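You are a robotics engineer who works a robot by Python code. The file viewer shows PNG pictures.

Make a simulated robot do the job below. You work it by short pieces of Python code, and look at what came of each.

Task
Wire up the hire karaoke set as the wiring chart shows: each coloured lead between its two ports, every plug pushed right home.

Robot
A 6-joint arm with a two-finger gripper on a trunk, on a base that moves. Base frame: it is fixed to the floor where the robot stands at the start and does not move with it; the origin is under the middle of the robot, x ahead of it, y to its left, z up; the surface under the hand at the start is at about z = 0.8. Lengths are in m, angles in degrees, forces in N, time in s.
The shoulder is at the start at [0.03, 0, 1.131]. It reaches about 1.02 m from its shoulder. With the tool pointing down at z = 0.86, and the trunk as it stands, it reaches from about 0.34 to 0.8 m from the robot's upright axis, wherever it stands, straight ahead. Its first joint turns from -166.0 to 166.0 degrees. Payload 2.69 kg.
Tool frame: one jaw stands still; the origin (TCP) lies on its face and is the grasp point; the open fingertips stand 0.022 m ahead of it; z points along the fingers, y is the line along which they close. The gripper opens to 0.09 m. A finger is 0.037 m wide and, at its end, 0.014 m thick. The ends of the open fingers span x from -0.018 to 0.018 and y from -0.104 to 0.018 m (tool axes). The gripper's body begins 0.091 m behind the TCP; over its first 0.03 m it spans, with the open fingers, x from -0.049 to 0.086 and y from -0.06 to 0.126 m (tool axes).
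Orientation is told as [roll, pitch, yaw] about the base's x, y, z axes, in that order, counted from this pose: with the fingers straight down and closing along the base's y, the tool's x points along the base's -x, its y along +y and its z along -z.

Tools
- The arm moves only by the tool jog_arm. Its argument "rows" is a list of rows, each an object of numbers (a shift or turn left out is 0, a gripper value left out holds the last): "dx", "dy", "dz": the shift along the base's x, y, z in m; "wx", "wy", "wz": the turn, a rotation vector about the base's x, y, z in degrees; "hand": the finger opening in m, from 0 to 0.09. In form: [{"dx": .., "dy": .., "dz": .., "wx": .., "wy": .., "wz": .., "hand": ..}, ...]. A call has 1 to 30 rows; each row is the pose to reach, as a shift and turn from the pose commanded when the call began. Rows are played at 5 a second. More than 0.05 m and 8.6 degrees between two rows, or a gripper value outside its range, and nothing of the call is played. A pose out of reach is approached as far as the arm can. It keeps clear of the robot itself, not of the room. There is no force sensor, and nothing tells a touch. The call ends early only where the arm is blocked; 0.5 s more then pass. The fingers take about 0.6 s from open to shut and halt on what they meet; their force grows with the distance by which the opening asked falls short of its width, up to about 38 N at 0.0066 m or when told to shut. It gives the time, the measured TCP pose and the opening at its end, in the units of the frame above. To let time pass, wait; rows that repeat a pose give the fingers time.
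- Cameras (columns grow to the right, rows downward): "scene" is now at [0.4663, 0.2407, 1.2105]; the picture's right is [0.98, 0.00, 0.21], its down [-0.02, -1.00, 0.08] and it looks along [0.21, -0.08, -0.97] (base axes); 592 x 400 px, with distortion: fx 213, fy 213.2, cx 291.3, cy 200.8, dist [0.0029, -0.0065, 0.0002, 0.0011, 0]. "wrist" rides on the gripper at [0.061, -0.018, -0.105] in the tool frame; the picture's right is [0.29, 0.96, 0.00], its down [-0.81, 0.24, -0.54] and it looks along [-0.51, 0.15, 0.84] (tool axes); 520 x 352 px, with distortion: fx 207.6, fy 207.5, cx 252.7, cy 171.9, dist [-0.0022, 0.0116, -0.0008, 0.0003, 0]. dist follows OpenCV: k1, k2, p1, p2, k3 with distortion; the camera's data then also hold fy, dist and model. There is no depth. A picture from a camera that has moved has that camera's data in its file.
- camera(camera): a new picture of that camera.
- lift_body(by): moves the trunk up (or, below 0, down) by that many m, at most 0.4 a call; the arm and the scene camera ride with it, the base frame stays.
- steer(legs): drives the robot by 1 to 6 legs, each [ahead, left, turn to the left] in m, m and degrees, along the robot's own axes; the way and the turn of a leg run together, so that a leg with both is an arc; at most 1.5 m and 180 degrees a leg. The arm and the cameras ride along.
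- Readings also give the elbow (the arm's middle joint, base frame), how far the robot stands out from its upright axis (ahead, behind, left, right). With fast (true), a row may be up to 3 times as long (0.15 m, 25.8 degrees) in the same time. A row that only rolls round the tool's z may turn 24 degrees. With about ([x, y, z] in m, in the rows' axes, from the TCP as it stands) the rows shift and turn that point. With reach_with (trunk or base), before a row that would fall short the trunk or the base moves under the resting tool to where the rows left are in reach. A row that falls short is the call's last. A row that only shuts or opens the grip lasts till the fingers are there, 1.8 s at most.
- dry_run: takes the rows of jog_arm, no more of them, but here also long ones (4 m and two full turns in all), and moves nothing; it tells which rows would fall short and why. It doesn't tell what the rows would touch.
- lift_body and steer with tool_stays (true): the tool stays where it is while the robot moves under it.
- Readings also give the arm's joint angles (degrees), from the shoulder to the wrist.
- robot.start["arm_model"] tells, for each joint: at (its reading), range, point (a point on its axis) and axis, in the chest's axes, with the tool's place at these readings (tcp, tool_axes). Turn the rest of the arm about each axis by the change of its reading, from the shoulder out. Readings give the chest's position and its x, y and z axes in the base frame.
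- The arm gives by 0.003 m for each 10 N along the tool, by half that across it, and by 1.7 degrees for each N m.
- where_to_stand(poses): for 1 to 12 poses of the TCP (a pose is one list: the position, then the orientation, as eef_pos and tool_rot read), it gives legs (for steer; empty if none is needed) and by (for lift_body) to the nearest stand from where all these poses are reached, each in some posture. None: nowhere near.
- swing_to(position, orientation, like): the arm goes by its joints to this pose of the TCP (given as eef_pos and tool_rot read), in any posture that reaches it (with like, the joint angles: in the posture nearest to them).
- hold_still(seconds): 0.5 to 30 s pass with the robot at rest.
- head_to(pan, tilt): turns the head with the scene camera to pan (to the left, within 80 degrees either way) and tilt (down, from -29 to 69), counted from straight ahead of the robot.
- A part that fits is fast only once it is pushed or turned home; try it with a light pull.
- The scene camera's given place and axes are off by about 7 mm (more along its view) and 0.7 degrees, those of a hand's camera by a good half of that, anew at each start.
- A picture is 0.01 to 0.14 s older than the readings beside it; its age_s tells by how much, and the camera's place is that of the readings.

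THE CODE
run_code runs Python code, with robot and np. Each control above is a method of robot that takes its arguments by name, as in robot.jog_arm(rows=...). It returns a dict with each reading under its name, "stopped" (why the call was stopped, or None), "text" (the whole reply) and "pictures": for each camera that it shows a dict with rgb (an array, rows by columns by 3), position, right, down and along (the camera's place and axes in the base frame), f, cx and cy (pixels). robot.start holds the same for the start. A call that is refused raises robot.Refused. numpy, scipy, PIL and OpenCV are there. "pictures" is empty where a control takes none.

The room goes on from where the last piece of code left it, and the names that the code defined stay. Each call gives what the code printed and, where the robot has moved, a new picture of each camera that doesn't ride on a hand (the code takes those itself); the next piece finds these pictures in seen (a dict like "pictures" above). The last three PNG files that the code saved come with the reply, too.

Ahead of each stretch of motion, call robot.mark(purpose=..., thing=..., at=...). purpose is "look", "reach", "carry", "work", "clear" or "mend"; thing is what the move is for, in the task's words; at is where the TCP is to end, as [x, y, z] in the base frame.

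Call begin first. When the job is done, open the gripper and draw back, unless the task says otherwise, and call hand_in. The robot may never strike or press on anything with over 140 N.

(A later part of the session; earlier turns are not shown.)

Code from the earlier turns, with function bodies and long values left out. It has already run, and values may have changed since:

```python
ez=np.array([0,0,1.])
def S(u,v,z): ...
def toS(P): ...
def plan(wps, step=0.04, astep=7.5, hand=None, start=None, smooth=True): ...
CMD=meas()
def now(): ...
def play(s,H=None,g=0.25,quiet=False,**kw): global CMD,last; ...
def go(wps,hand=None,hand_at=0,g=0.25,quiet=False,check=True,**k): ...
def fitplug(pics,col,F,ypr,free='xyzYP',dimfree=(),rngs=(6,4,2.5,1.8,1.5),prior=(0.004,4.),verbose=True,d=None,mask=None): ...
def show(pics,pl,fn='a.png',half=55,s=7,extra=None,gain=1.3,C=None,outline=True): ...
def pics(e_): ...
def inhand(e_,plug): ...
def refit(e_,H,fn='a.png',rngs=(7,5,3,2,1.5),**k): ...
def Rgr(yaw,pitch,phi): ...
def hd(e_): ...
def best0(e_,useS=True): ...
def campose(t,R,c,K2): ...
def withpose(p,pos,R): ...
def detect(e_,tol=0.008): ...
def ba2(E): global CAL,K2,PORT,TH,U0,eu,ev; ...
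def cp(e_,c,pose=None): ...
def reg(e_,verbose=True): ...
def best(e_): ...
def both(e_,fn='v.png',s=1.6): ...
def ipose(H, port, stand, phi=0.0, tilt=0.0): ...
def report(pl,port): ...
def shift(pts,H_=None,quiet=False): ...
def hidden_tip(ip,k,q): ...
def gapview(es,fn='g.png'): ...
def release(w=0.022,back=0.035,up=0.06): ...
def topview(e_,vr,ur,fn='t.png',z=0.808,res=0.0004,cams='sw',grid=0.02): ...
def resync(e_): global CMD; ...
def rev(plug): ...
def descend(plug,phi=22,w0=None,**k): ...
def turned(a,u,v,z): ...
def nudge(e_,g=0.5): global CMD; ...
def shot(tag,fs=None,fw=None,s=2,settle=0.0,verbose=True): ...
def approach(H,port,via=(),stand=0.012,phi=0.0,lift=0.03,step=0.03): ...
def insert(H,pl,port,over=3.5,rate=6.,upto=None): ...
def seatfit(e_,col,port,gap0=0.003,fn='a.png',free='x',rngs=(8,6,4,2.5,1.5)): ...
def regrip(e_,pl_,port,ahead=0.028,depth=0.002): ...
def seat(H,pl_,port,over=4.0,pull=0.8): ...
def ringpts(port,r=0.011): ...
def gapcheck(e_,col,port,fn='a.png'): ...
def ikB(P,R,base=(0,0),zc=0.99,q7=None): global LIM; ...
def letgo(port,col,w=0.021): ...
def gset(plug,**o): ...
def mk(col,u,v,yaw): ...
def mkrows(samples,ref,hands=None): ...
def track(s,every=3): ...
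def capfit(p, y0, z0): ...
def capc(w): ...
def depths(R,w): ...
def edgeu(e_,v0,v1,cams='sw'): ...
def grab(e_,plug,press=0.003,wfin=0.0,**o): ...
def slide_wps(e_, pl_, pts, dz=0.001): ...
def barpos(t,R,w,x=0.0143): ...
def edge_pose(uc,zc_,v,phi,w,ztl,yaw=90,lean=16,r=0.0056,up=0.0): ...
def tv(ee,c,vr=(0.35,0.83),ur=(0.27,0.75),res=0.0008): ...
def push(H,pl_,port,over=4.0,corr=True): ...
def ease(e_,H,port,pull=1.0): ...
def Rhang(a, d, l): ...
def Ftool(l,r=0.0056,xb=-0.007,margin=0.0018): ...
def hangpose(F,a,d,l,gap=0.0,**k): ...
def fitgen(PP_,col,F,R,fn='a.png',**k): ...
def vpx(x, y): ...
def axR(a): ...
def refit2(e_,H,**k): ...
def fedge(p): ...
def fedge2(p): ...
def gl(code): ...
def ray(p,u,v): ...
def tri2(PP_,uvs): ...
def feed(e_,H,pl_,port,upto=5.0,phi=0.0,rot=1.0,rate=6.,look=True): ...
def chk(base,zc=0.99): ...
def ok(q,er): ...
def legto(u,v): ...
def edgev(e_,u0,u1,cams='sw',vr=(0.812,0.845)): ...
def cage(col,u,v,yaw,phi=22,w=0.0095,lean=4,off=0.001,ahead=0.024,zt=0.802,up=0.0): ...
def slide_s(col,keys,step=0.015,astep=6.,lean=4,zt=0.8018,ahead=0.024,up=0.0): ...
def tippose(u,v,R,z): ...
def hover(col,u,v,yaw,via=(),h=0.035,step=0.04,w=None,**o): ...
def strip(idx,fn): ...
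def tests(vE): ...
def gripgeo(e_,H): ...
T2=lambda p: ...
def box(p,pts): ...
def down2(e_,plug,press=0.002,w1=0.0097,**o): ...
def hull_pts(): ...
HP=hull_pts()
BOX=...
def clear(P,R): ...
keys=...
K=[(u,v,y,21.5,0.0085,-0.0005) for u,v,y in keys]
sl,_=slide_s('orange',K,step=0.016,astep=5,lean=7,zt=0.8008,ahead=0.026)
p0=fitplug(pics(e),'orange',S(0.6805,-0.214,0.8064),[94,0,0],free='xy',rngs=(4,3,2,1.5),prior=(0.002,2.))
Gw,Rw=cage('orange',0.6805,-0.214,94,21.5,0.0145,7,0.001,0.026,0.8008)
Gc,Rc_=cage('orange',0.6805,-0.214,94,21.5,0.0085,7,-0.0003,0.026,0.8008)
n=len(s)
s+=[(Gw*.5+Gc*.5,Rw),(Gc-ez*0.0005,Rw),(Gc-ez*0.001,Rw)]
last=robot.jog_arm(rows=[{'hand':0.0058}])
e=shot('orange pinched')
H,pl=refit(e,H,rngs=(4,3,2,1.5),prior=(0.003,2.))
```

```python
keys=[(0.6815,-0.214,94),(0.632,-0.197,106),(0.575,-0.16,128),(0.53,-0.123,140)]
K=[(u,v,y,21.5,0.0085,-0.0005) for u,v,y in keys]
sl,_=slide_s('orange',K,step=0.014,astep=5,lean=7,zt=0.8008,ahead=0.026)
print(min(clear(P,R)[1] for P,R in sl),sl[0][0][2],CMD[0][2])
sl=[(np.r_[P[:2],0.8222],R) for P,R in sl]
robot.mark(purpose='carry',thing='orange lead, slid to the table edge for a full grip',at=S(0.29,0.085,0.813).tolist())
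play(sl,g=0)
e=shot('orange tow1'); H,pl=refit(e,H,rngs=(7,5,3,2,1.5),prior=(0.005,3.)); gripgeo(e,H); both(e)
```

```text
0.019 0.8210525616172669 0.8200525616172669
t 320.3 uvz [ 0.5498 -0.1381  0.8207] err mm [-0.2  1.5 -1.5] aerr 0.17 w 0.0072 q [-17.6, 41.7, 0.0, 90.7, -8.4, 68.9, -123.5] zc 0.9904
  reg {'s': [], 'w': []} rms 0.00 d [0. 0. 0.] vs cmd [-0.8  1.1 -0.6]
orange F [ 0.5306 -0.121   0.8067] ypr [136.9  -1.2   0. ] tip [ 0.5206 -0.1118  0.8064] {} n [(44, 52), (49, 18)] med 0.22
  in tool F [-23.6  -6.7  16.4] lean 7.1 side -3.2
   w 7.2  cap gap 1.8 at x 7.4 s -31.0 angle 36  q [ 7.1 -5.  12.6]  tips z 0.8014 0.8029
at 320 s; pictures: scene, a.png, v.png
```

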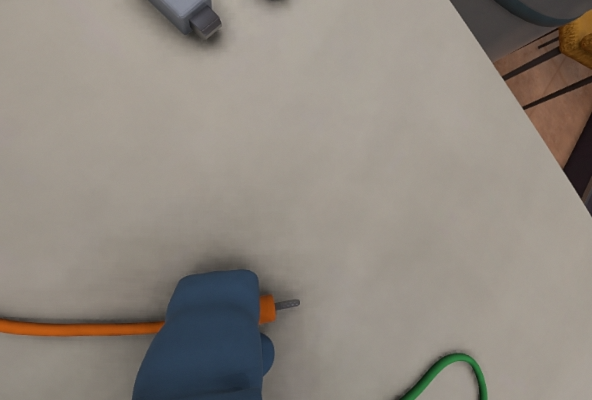

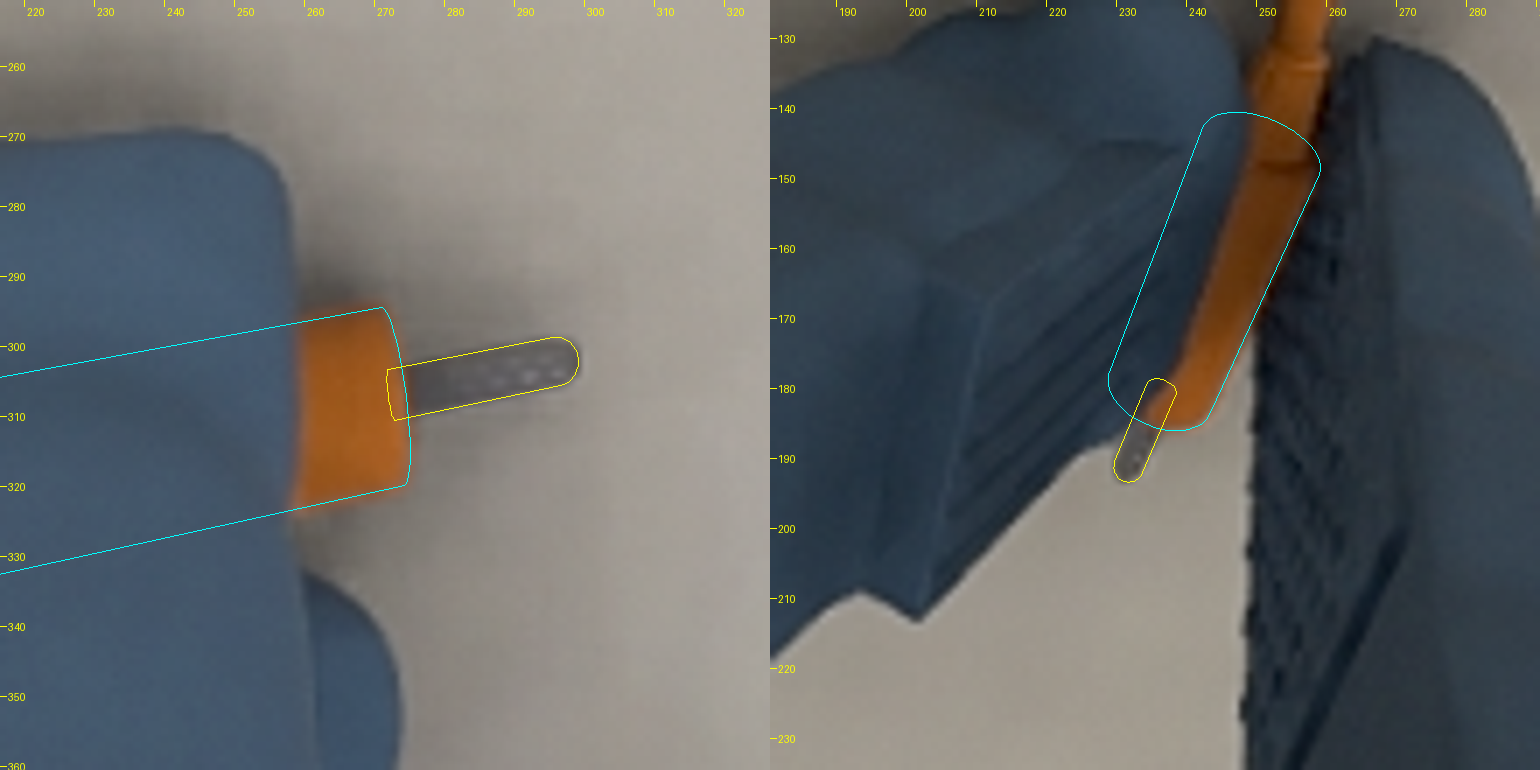

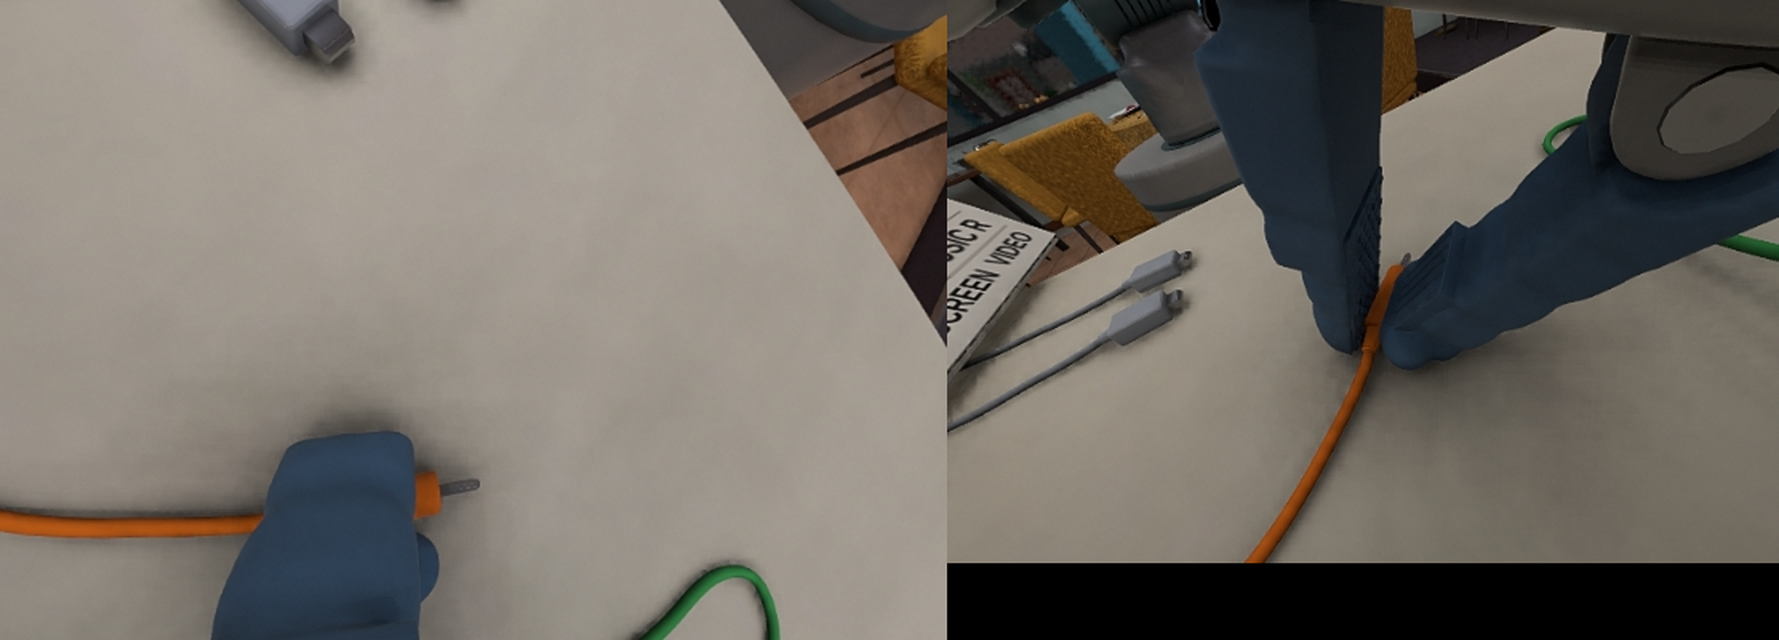

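```python
keys=[(0.53,-0.123,140),(0.47,-0.07,141),(0.40,-0.005,137),(0.345,0.055,120),(0.314,0.115,94)]
K=[(u,v,y,21.5,0.0085,-0.0005) for u,v,y in keys]
sl,_=slide_s('orange',K,step=0.016,astep=5,lean=7,zt=0.8008,ahead=0.026)
sl=[(np.r_[P[:2],0.8222],R) for P,R in sl]
ex=[edge_pose(0.299,0.8067,0.095,ph,0.012,0.8011,lean=l) for ph,l in((16,9),(10,11),(4,13),(0,15),(-4,15),(-8,15))]
track(sl,4); print(); track(sl[-1:]+ex,1)
```

```text
0 [ 0.545 -0.135  0.822] [ -18.   42.    0.   91.   -8.   69. -123.] 0.0
4 [ 0.502 -0.097  0.822] [ -23.   38.    0.   98.   -7.   65. -120.] 0.0
8 [ 0.456 -0.056  0.822] [ -28.   35.    0.  105.   -4.   63. -114.] 0.0
12 [ 0.411 -0.015  0.822] [ -33.   32.    0.  109.    0.   61. -107.] 0.0
16 [0.365 0.026 0.822] [-38.  30.   0. 114.   8.  58. -95.] 0.0
20 [0.332 0.068 0.822] [-41.  28.   0. 118.  17.  53. -81.] 0.0
23 [0.316 0.089 0.822] [-43.  27.   0. 120.  22.  50. -74.] 0.0

0 [0.316 0.089 0.822] [-43.  27.   0. 120.  22.  50. -74.] 0.0
1 [0.297 0.095 0.822] [-45.  23.   0. 126.  26.  41. -72.] 0.0
2 [0.296 0.095 0.82 ] [-47.  20.   0. 131.  28.  33. -74.] 0.0
3 [0.294 0.095 0.818] [-48.  18.   0. 135.  31.  25. -76.] 0.0
4 [0.293 0.095 0.817] [-49.  17.   0. 138.  37.  19. -82.] 0.0
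5 [0.293 0.095 0.815] [-51.  16.   0. 140.  37.  13. -82.] 0.0
6 [0.292 0.095 0.814] [-53.  15.   0. 142.  37.   8. -81.] 0.0
at 320 s; pictures: none, as the robot has not moved
```

```python
play(sl,g=0)
e=shot('orange tow2'); H,pl=refit(e,H,rngs=(7,5,3,2,1.5),prior=(0.005,3.)); gripgeo(e,H); both(e); _=edgeu(e,0.03,0.2)
```

```text
t 325.4 uvz [0.3152 0.0908 0.8216] err mm [-0.8  1.7 -0.6] aerr 0.19 w 0.0072 q [-43.1, 26.8, 0.0, 120.0, 22.5, 50.1, -73.9] zc 0.9906
  reg {'s': [], 'w': []} rms 0.00 d [0. 0. 0.] vs cmd [-1.   2.  -0.5]
orange F [0.3143 0.1165 0.8067] ypr [91.5 -1.8  0. ] tip [0.3139 0.1301 0.8063] {} n [(44, 51), (47, 19)] med 0.24
  in tool F [-23.6  -6.6  16.5] lean 7.7 side -3.1
   w 7.2  cap gap 1.7 at x 6.4 s -30.9 angle 35  q [ 6.9 -4.9 12.4]  tips z 0.8015 0.8031
edge s 19 u 0.2932 sd 0.0072 v 0.030..0.195
edge w 8 u 0.2970 sd 0.0006 v 0.030..0.190
at 325 s; pictures: scene, a.png, v.png
```

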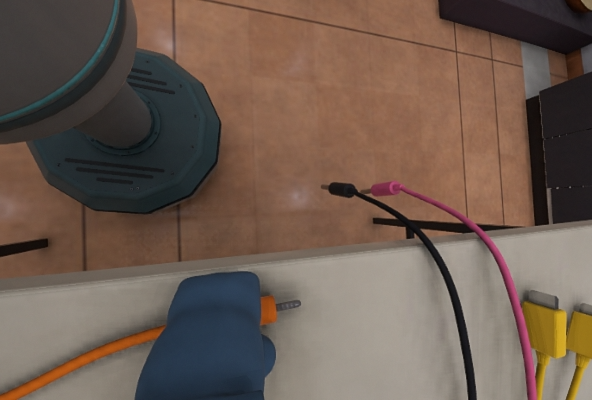

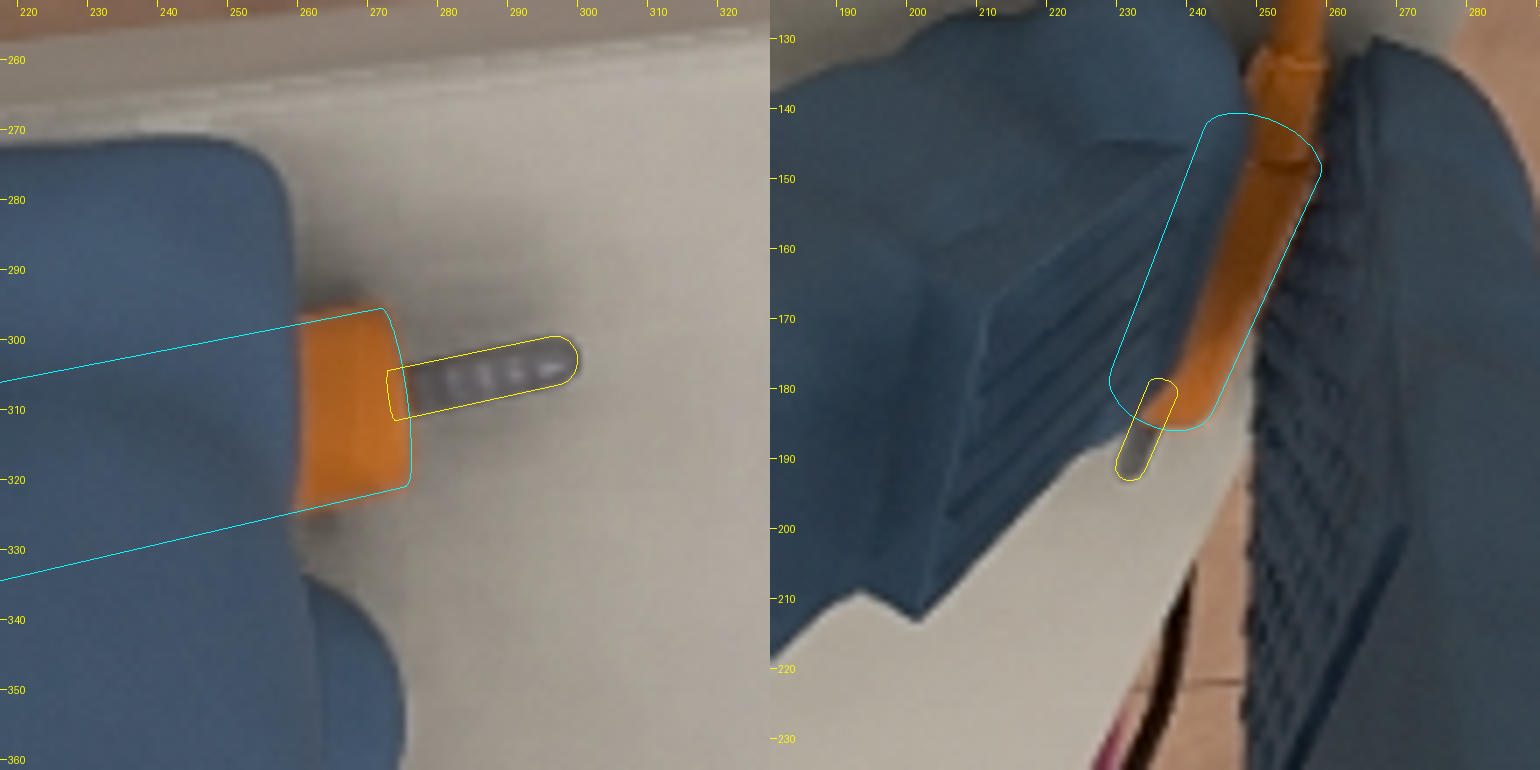

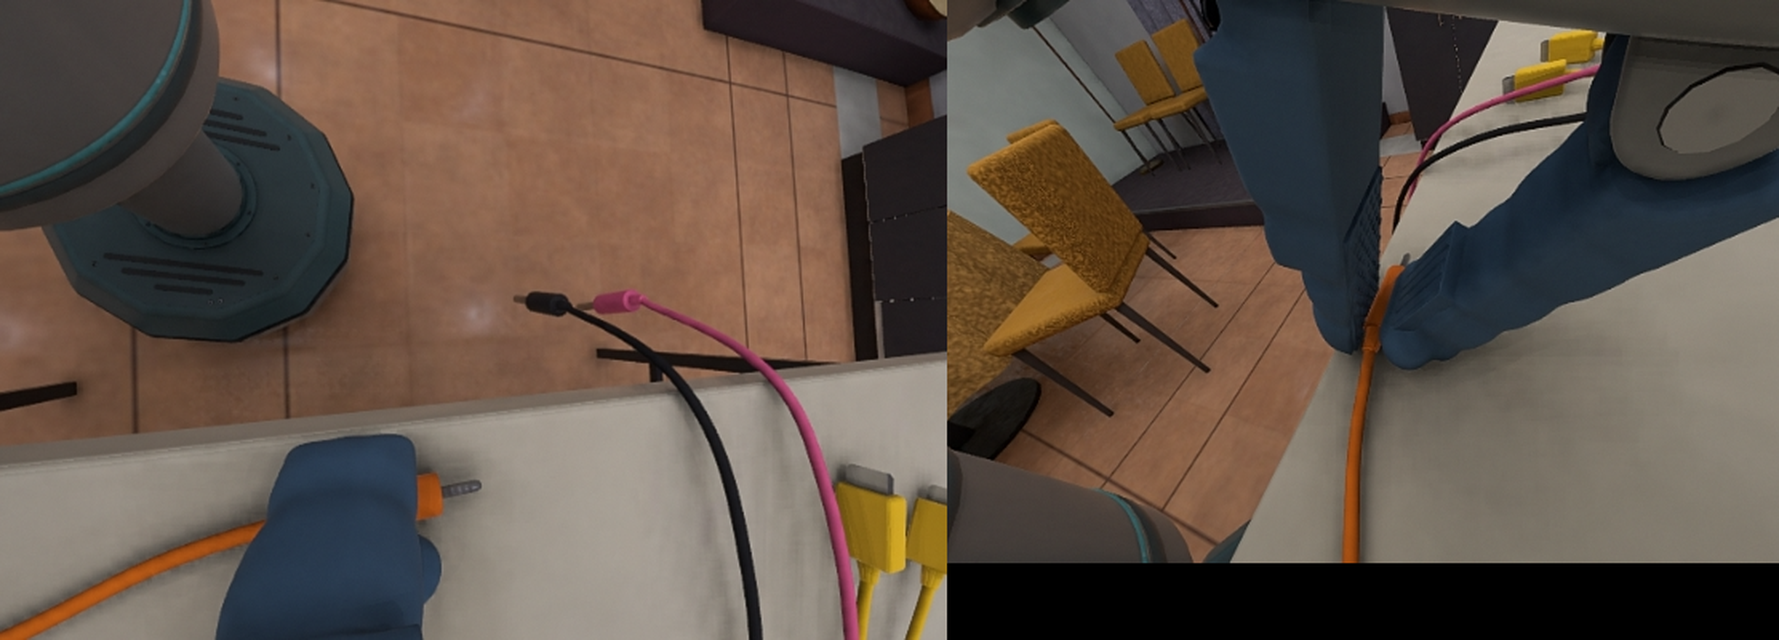

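```python
def edge_in(e_,H,uc=0.2992,phi=-2,lean=15,ahead=0.0252,w=0.0118,zt=0.8011):
    nudge(e_,0.9); t,R=now(); F=t+R@H['F']; vF=toS(F)[1]; l0=7
    s=[]
    for f,ph in ((0.3,21),(0.65,19),(0.9,15),(1,10)):
        Rn=Rgr(92.5,l0,ph); Fn=S(toS(F)[0]*(1-f)+uc*f,vF,F[2]+0.0003); s.append((Fn-Rn@H['F'],Rn))
    Ws=[None]*4
    for ph,l,up in ((6,10,0.0032),(2,13,0.0018),(phi,lean,0.0005),(phi,lean,0.0003)):
        s.append(edge_pose(uc,zt+0.0056,vF-ahead,ph,w,zt,yaw=92,lean=l,up=up)); Ws.append(w)
    for P,R_ in s: print(toS(P).round(4),np.round(P[2]-np.array(depths(R_,w)),4))
    return s,Ws
s,Ws=edge_in(e,H)
```

```text
[0.3097 0.0908 0.822 ] [0.8017 0.8005]
[0.3038 0.0908 0.822 ] [0.8013 0.8011]
[0.299  0.0908 0.8218] [0.8006 0.8023]
[0.2962 0.0907 0.8215] [0.7997 0.8038]
[0.2951 0.091  0.8212] [0.7985 0.8043]
[0.294  0.0909 0.819 ] [0.7954 0.8029]
[0.2933 0.0909 0.8166] [0.792  0.8016]
[0.2933 0.0909 0.8164] [0.7918 0.8014]
at 325 s; pictures: none, as the robot has not moved
```

```python
def edge_in(e_,H,uc=0.2992,phi=-2,lean=15,ahead=0.0252,w=0.0118,zt=0.8011,g=0.9):
    nudge(e_,g); t,R=now(); F=t+R@H['F']; vF=toS(F)[1]; l0=7
    s=[]
    for f,ph in ((0.3,21.5),(0.7,21),(1,18),(1,12)):
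        Rn=Rgr(92.5,l0,ph); Fn=S(toS(F)[0]*(1-f)+uc*f,vF,F[2]+0.0003); s.append((Fn-Rn@H['F'],Rn))
    Ws=[None]*4
    for ph,l,up in ((7,10,0.003),(2,13,0.0017),(phi,lean,0.0005),(phi,lean,0.0003)):
        s.append(edge_pose(uc,zt+0.0056,vF-ahead,ph,w,zt,yaw=92,lean=l,up=up)); Ws.append(w)
    return s,Ws
s,Ws=edge_in(e,H,g=0.0)
robot.mark(purpose='reach',thing='orange plug, full grip at the table edge',at=s[-1][0].tolist())
play(s,Ws,g=0)
e=shot('orange edge open'); both(e)
pl=fitplug(pics(e),'orange',S(0.2992,0.1165,0.8067),[91,0,0],free='xyzYP',rngs=(7,5,3,2,1.5),prior=(0.004,4.)); show(pics(e),pl); H=inhand(e,pl); print((H['F']*1e3).round(1)); gripgeo(e,H)
```

```text
t 328.0 uvz [0.2936 0.09   0.8178] err mm [ 0.4 -0.8  1.4] aerr 0.09 w 0.0118 q [-48.9, 15.7, 0.0, 139.6, 37.9, 16.7, -86.0] zc 0.9909
  reg {'s': ['LINK'], 'w': []} rms 0.00 d [-0.  0. -0.] vs cmd [ 0.2 -1.2  0.2]
orange F [0.2982 0.1173 0.8063] ypr [93.6 -1.3  0. ] tip [0.2974 0.1309 0.806 ] {} n [(46, 50), (87, 13)] med 0.20
[-23.8  -5.4  17.2]
   w 11.8  cap gap 2.5 at x 5.4 s -31.0 angle 13  q [ 6.  -6.3  8.5]  tips z 0.7920 0.8016
at 328 s; pictures: scene, v.png, a.png
```

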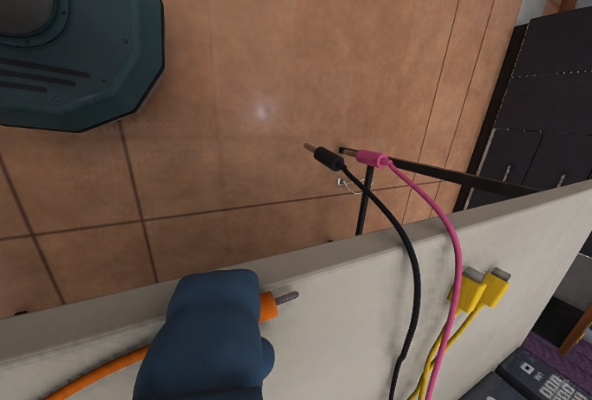

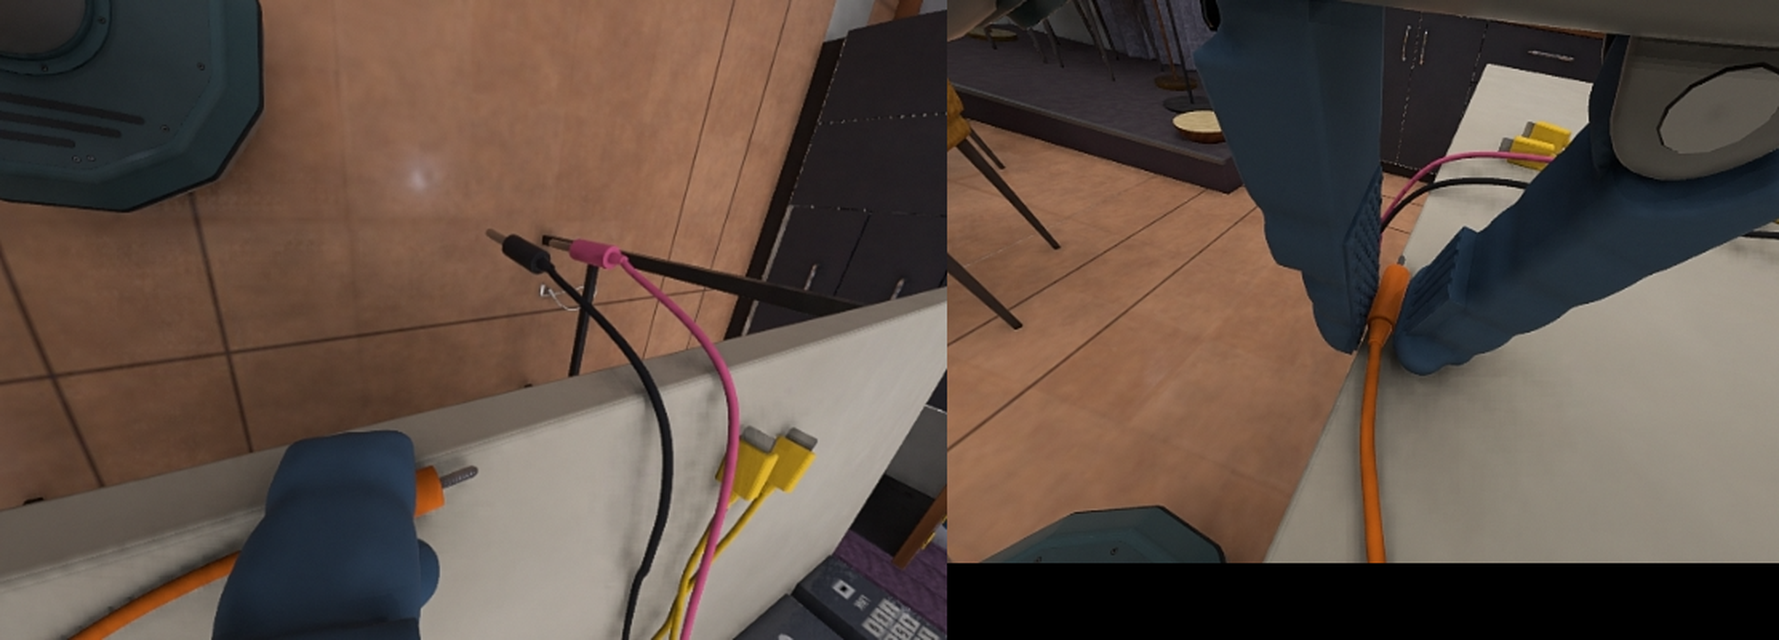

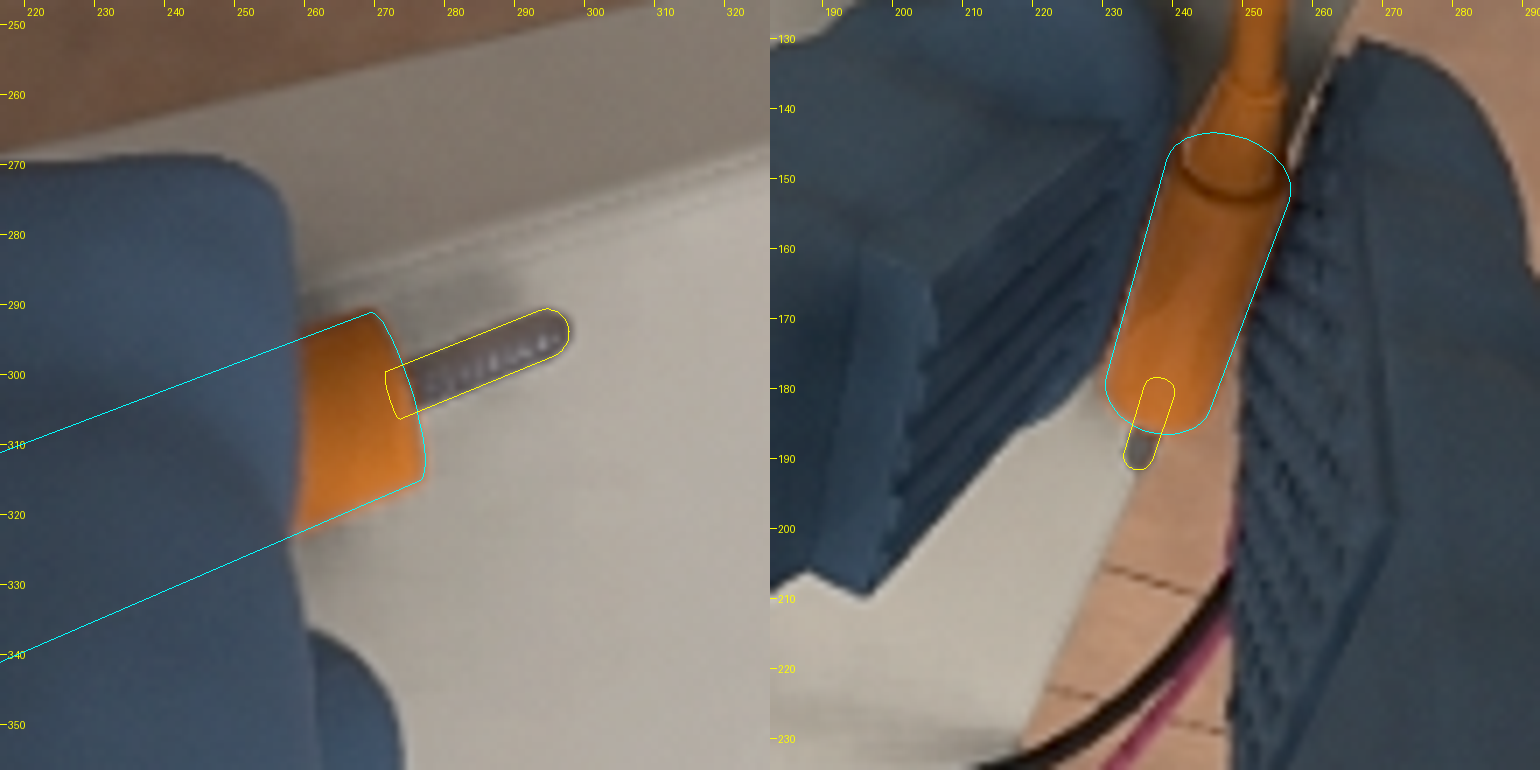

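```python
last=robot.jog_arm(rows=[{'hand':0.0}]); print(last['width'])
e=shot('orange edge closed'); H,pl=refit(e,H,rngs=(3,2,1.5),prior=(0.003,3.)); gripgeo(e,H)
```

```text
0.0096
  reg {'s': ['LINK'], 'w': []} rms 0.02 d [-0.2  0.1 -0.5] vs cmd [ 0.  -1.5 -0.3]
orange F [0.2985 0.1171 0.8063] ypr [90.2 -1.2  0. ] tip [0.2984 0.1307 0.806 ] {} n [(47, 48), (57, 12)] med 0.22
  in tool F [-23.9  -5.7  16.8] lean 16.2 side -1.6
   w 9.6  cap gap 1.9 at x 5.4 s -31.0 angle 14  q [ 5.8 -4.8  8.1]  tips z 0.7916 0.8017
at 329 s; pictures: scene, a.png
```

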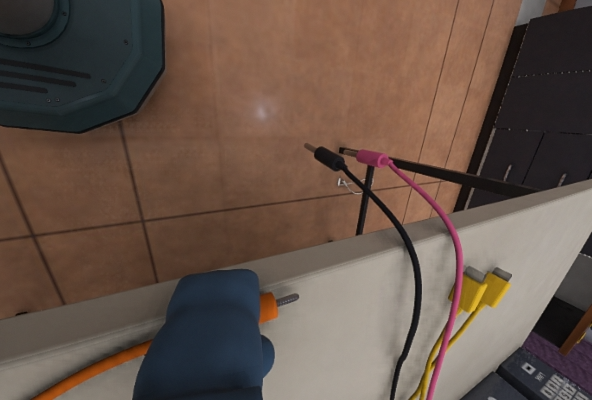

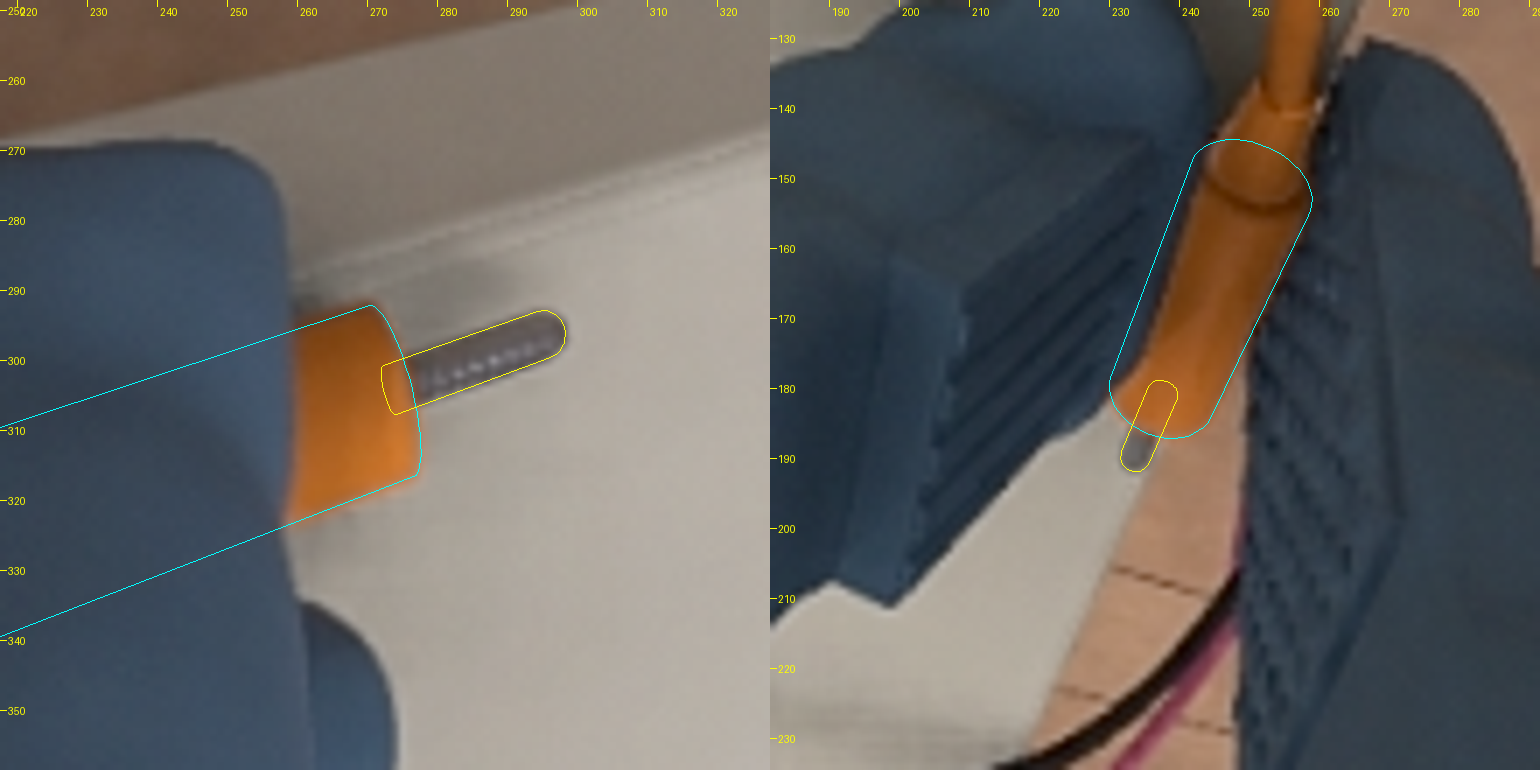

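```python
t,R=now()
wps=[(t+S(0.001,0,0.03),R),(S(0.36,0.05,0.93),Rgr(90,14,2)),(S(0.47,-0.05,1.12),Rgr(70,16,0)),(S(0.55,-0.115,1.26),Rgr(45,22,-8)),(S(0.55,-0.12,1.37),Rgr(30,25,-10))]
s=plan(wps,step=0.032); track(s)
robot.mark(purpose='carry',thing='orange lead to AMP SEND',at=ipose(H,'SEND',0.012)[0].tolist())
go(wps,step=0.032)
e=shot('orange high',settle=0.3); both(e); H,pl=refit2(e,H,rngs=(4,3,2,1.5))
```

```text
0 [0.294 0.091 0.833] [-49.  14.   0. 139.  33.  19. -81.] 0.0
3 [0.34  0.062 0.905] [-40.   8.   0. 130.  21.  37. -74.] 0.0
6 [0.387 0.026 0.976] [-32.   4.   0. 122.  18.  50. -71.] 0.0
9 [ 0.429 -0.013  1.049] [-25.   1.   0. 113.  16.  60. -67.] 0.0
12 [ 0.471 -0.051  1.122] [-19.   2.   0. 101.  14.  69. -62.] 0.0
15 [ 0.514 -0.086  1.197] [-15.   2.   0.  90.  12.  72. -51.] 0.0
18 [ 0.549 -0.115  1.275] [-13.   4.   0.  76.   7.  77. -39.] 0.0
21 [ 0.55  -0.12   1.359] [-15.   7.   0.  60.   1.  87. -25.] 0.0
22 [ 0.55 -0.12  1.37] [-15.   8.   0.  57.   1.  88. -24.] 0.0
t 333.9 uvz [ 0.551  -0.1189  1.3709] err mm [1.  1.1 0.9] aerr 0.26 w 0.0096 q [-15.9, 7.6, 0.0, 56.9, 0.2, 88.3, -23.4] zc 0.9901
  reg {'s': ['SEND', 'EIN', 'MICB', 'MICA'], 'w': ['SEND', 'MICB', 'LINK']} rms 0.12 d [ 0.5 -0.5  0. ] vs cmd [0.8 0.6 0.5]
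orange F [ 0.5789 -0.11    1.3671] axis [0.846 0.508 0.164]
  in tool F [-23.9  -5.3  16.4] lean 15.6 side -0.7
at 334 s; pictures: scene, v.png, a.png
```

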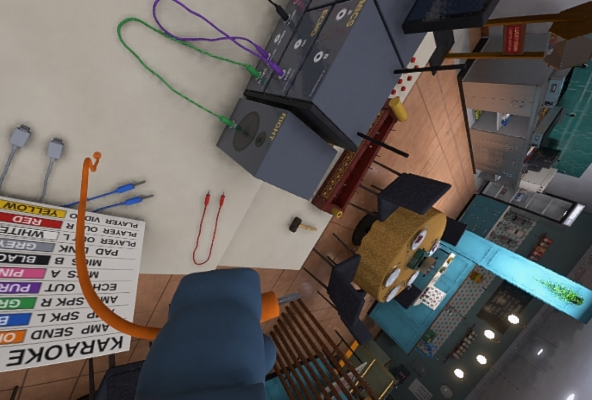

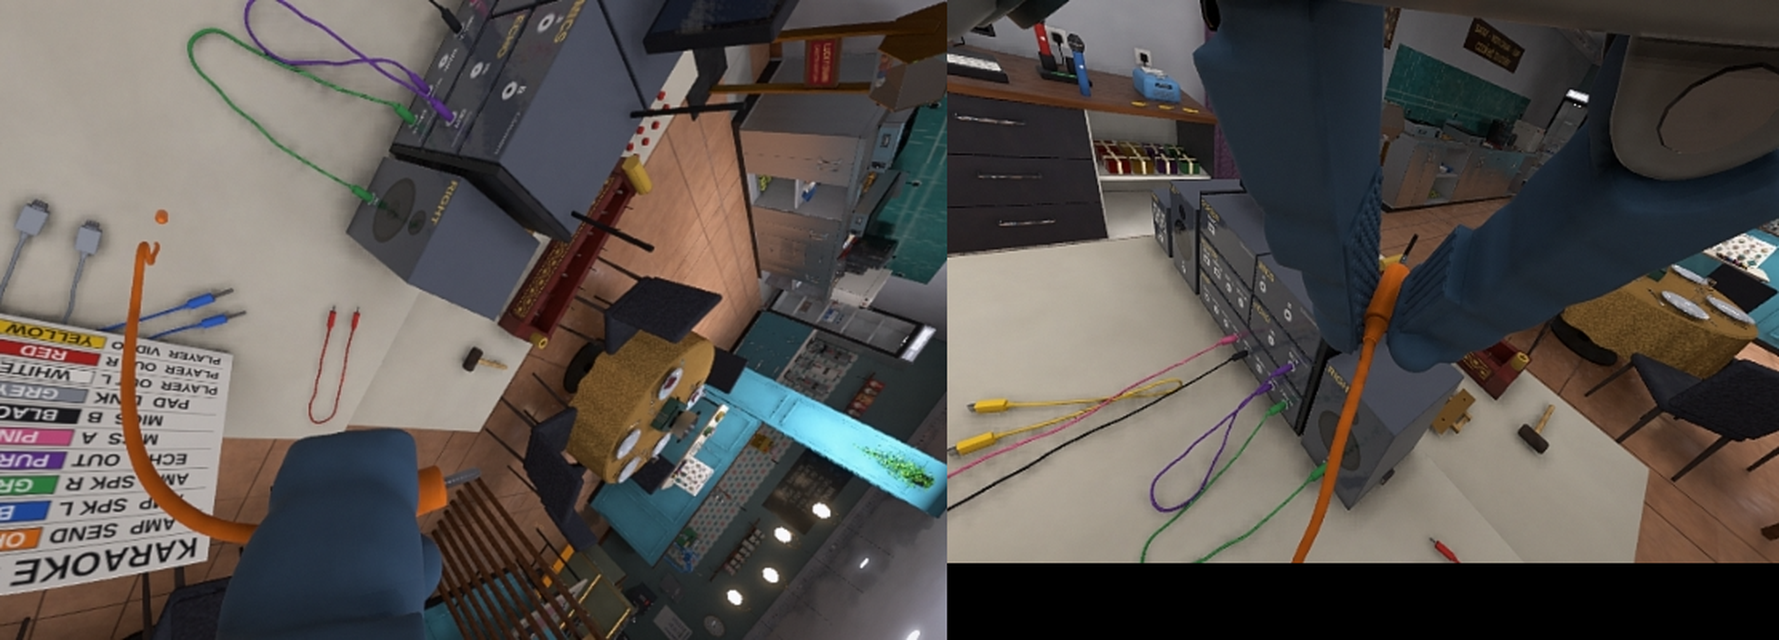

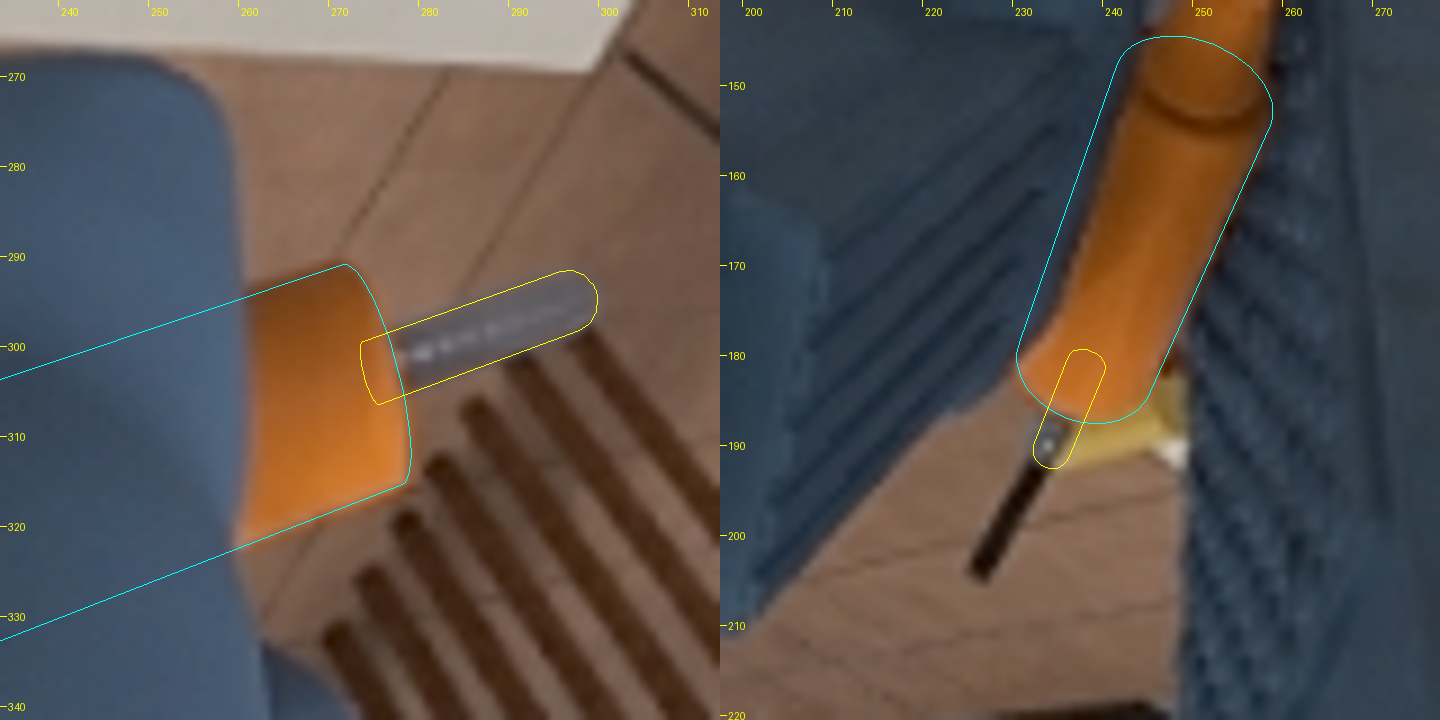

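```python
via=[(S(0.40,0.04,1.375),Rgr(18,22,-8)),(S(0.305,0.135,1.35),Rgr(8,18,-6)),(S(0.31,0.14,1.24),Rgr(3,16,-3)),(S(0.42,0.155,1.12),None),(S(0.58,0.195,0.96),None)]
P,Ri=ipose(H,'SEND',0.010)
track(plan([(a,Ri if b is None else b) for a,b in via]+[(P,Ri)],step=0.028),4)
e,H,pl=approach(H,'SEND',via=via,lift=0,step=0.028,stand=0.010)
```

```text
0 [ 0.54  -0.109  1.371] [-18.   7.   0.  58.  -1.  89. -21.] 0.0
4 [ 0.464 -0.028  1.373] [-34.   2.   0.  64.  -9.  92.  -1.] 0.0
8 [0.388 0.052 1.372] [-51.   1.   0.  64. -16.  99.  21.] 0.0
12 [0.314 0.127 1.349] [-66.   4.   0.  63. -18. 104.  43.] 0.0
16 [0.312 0.14  1.25 ] [-66.   0.   0.  83. -15.  90.  54.] 0.0
20 [0.379 0.149 1.165] [-58.   5.   0.  90. -13.  75.  52.] 0.0
24 [0.454 0.164 1.086] [-52.  14.   0.  91. -12.  64.  49.] 0.0
28 [0.531 0.183 1.009] [-48.  27.   0.  84. -12.  58.  46.] 0.0
32 [0.61  0.199 0.933] [-45.  40.   0.  73. -12.  55.  43.] 0.0
36 [0.686 0.211 0.864] [-42.  55.   0.  55. -10.  57.  39.] 0.0
37 [0.693 0.212 0.857] [-42.  57.   0.  53. -10.  57.  38.] 0.0
t 343.2 uvz [0.695  0.2076 0.8568] err mm [ 1.9 -4.2 -0.6] aerr 0.09 w 0.0096 q [-41.4, 55.5, 0.0, 55.9, -10.6, 55.7, 38.6] zc 0.9912
  reg {'s': ['SEND'], 'w': ['SEND', 'MUSR', 'MUSL', 'SPKL']} rms 0.08 d [-0.3 -0.3 -0.5] vs cmd [ 1.3 -3.5 -1.6]
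orange F [0.722  0.2031 0.8463] ypr [-0.5  0.2  0. ] tip [0.7356 0.203  0.8463] {} n [(47, 37), (61, 13)] med 0.20
  in tool F [-23.9  -5.5  16.6] lean 15.5 side -1.3
  tip-port [-8.6 -3.8 -1.8]  face-port [-22.2  -3.7  -1.8] ypr [-0.5  0.2  0. ]
at 344 s; pictures: scene, v.png, a.png
```

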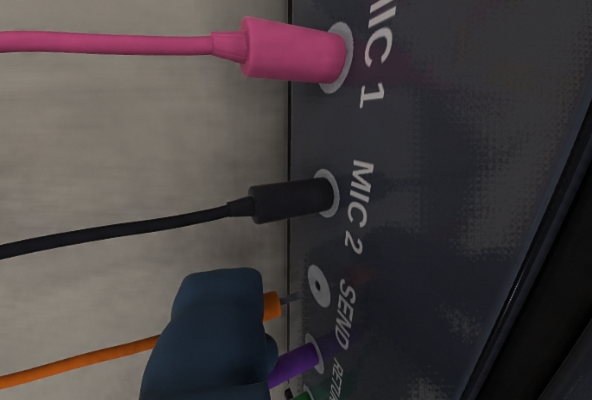

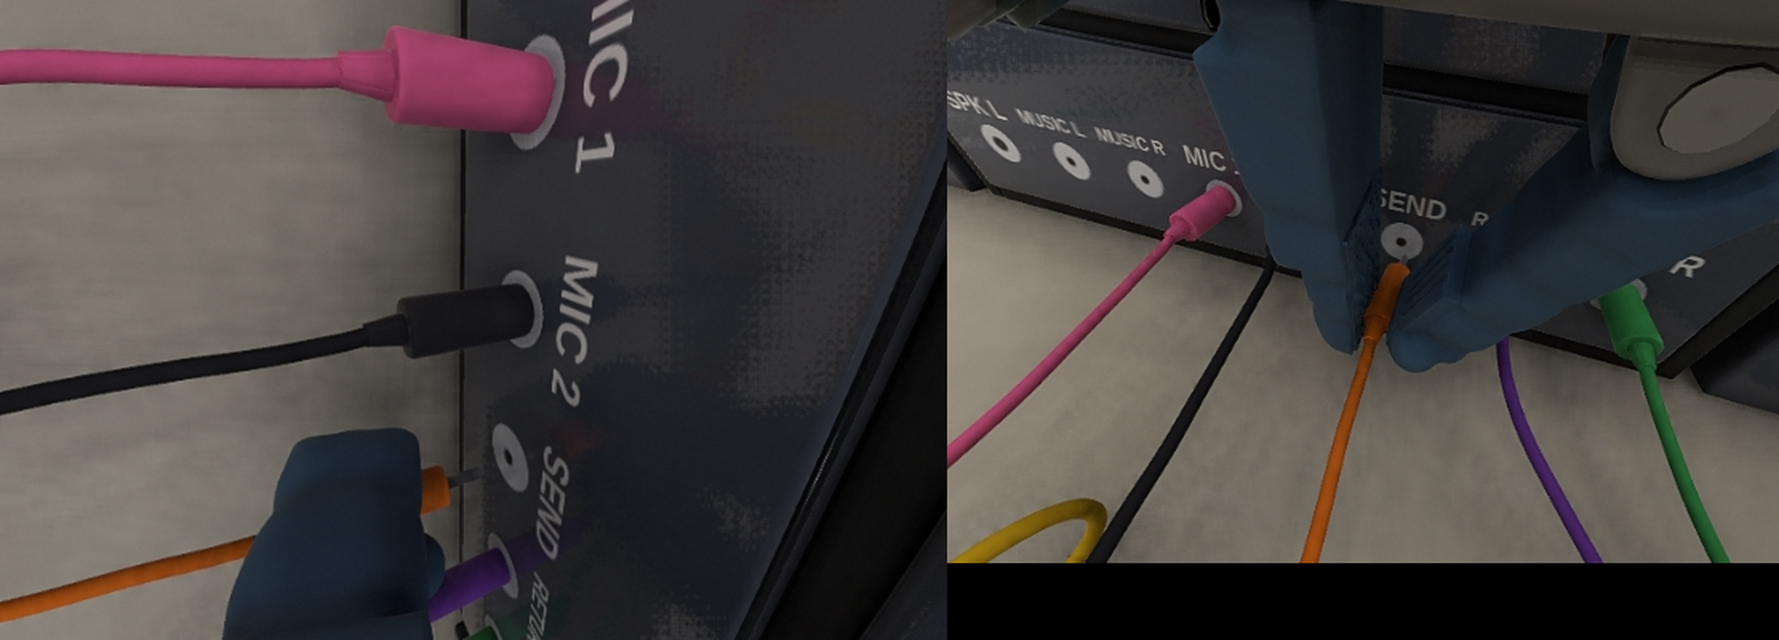

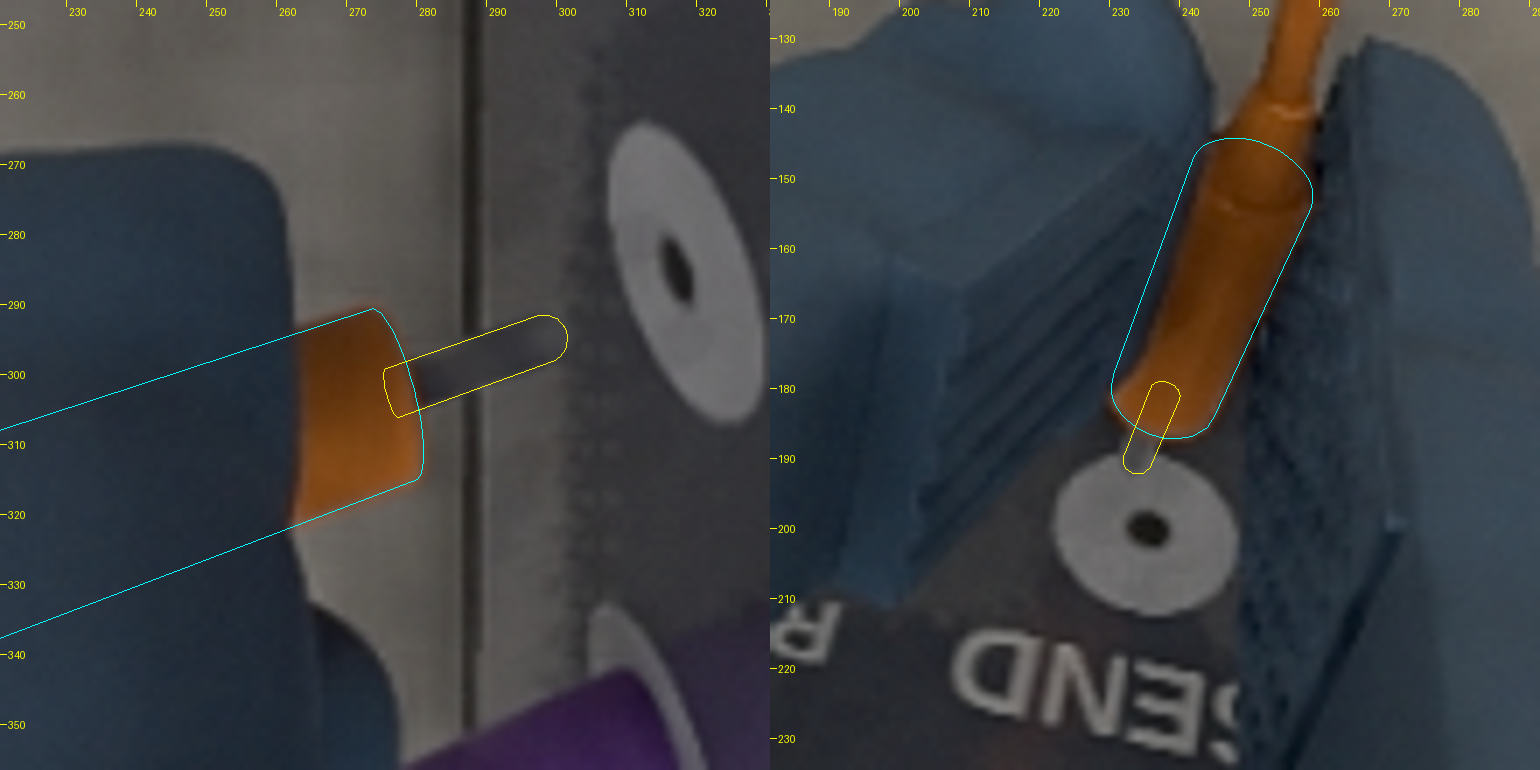

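```python
e,H,pl=feed(e,H,pl,'SEND',upto=-2.5)
```

```text
t 344.9 uvz [0.7003 0.2108 0.8589] err mm [ 1.  -4.4 -0.3] aerr 0.18 w 0.0096 q [-41.4, 56.8, 0.0, 52.8, -10.2, 57.4, 37.6] zc 0.9912
  reg {'s': [], 'w': ['MUSR', 'MUSL', 'SPKL']} rms 0.04 d [-0.1  0.2  0.2] vs cmd [ 1.1 -3.1 -0.7]
orange F [0.7279 0.2072 0.849 ] ypr [-0.   0.1  0. ] tip [0.7415 0.2072 0.849 ] {} n [(45, 0), (63, 0)] med 0.24
  in tool F [-23.8  -5.4  16.6] lean 15.5 side -1.2
  tip-port [-2.7  0.4  0.9]  face-port [-16.3   0.4   0.9] ypr [-0.   0.1  0. ]
at 345 s; pictures: scene, a.png
```

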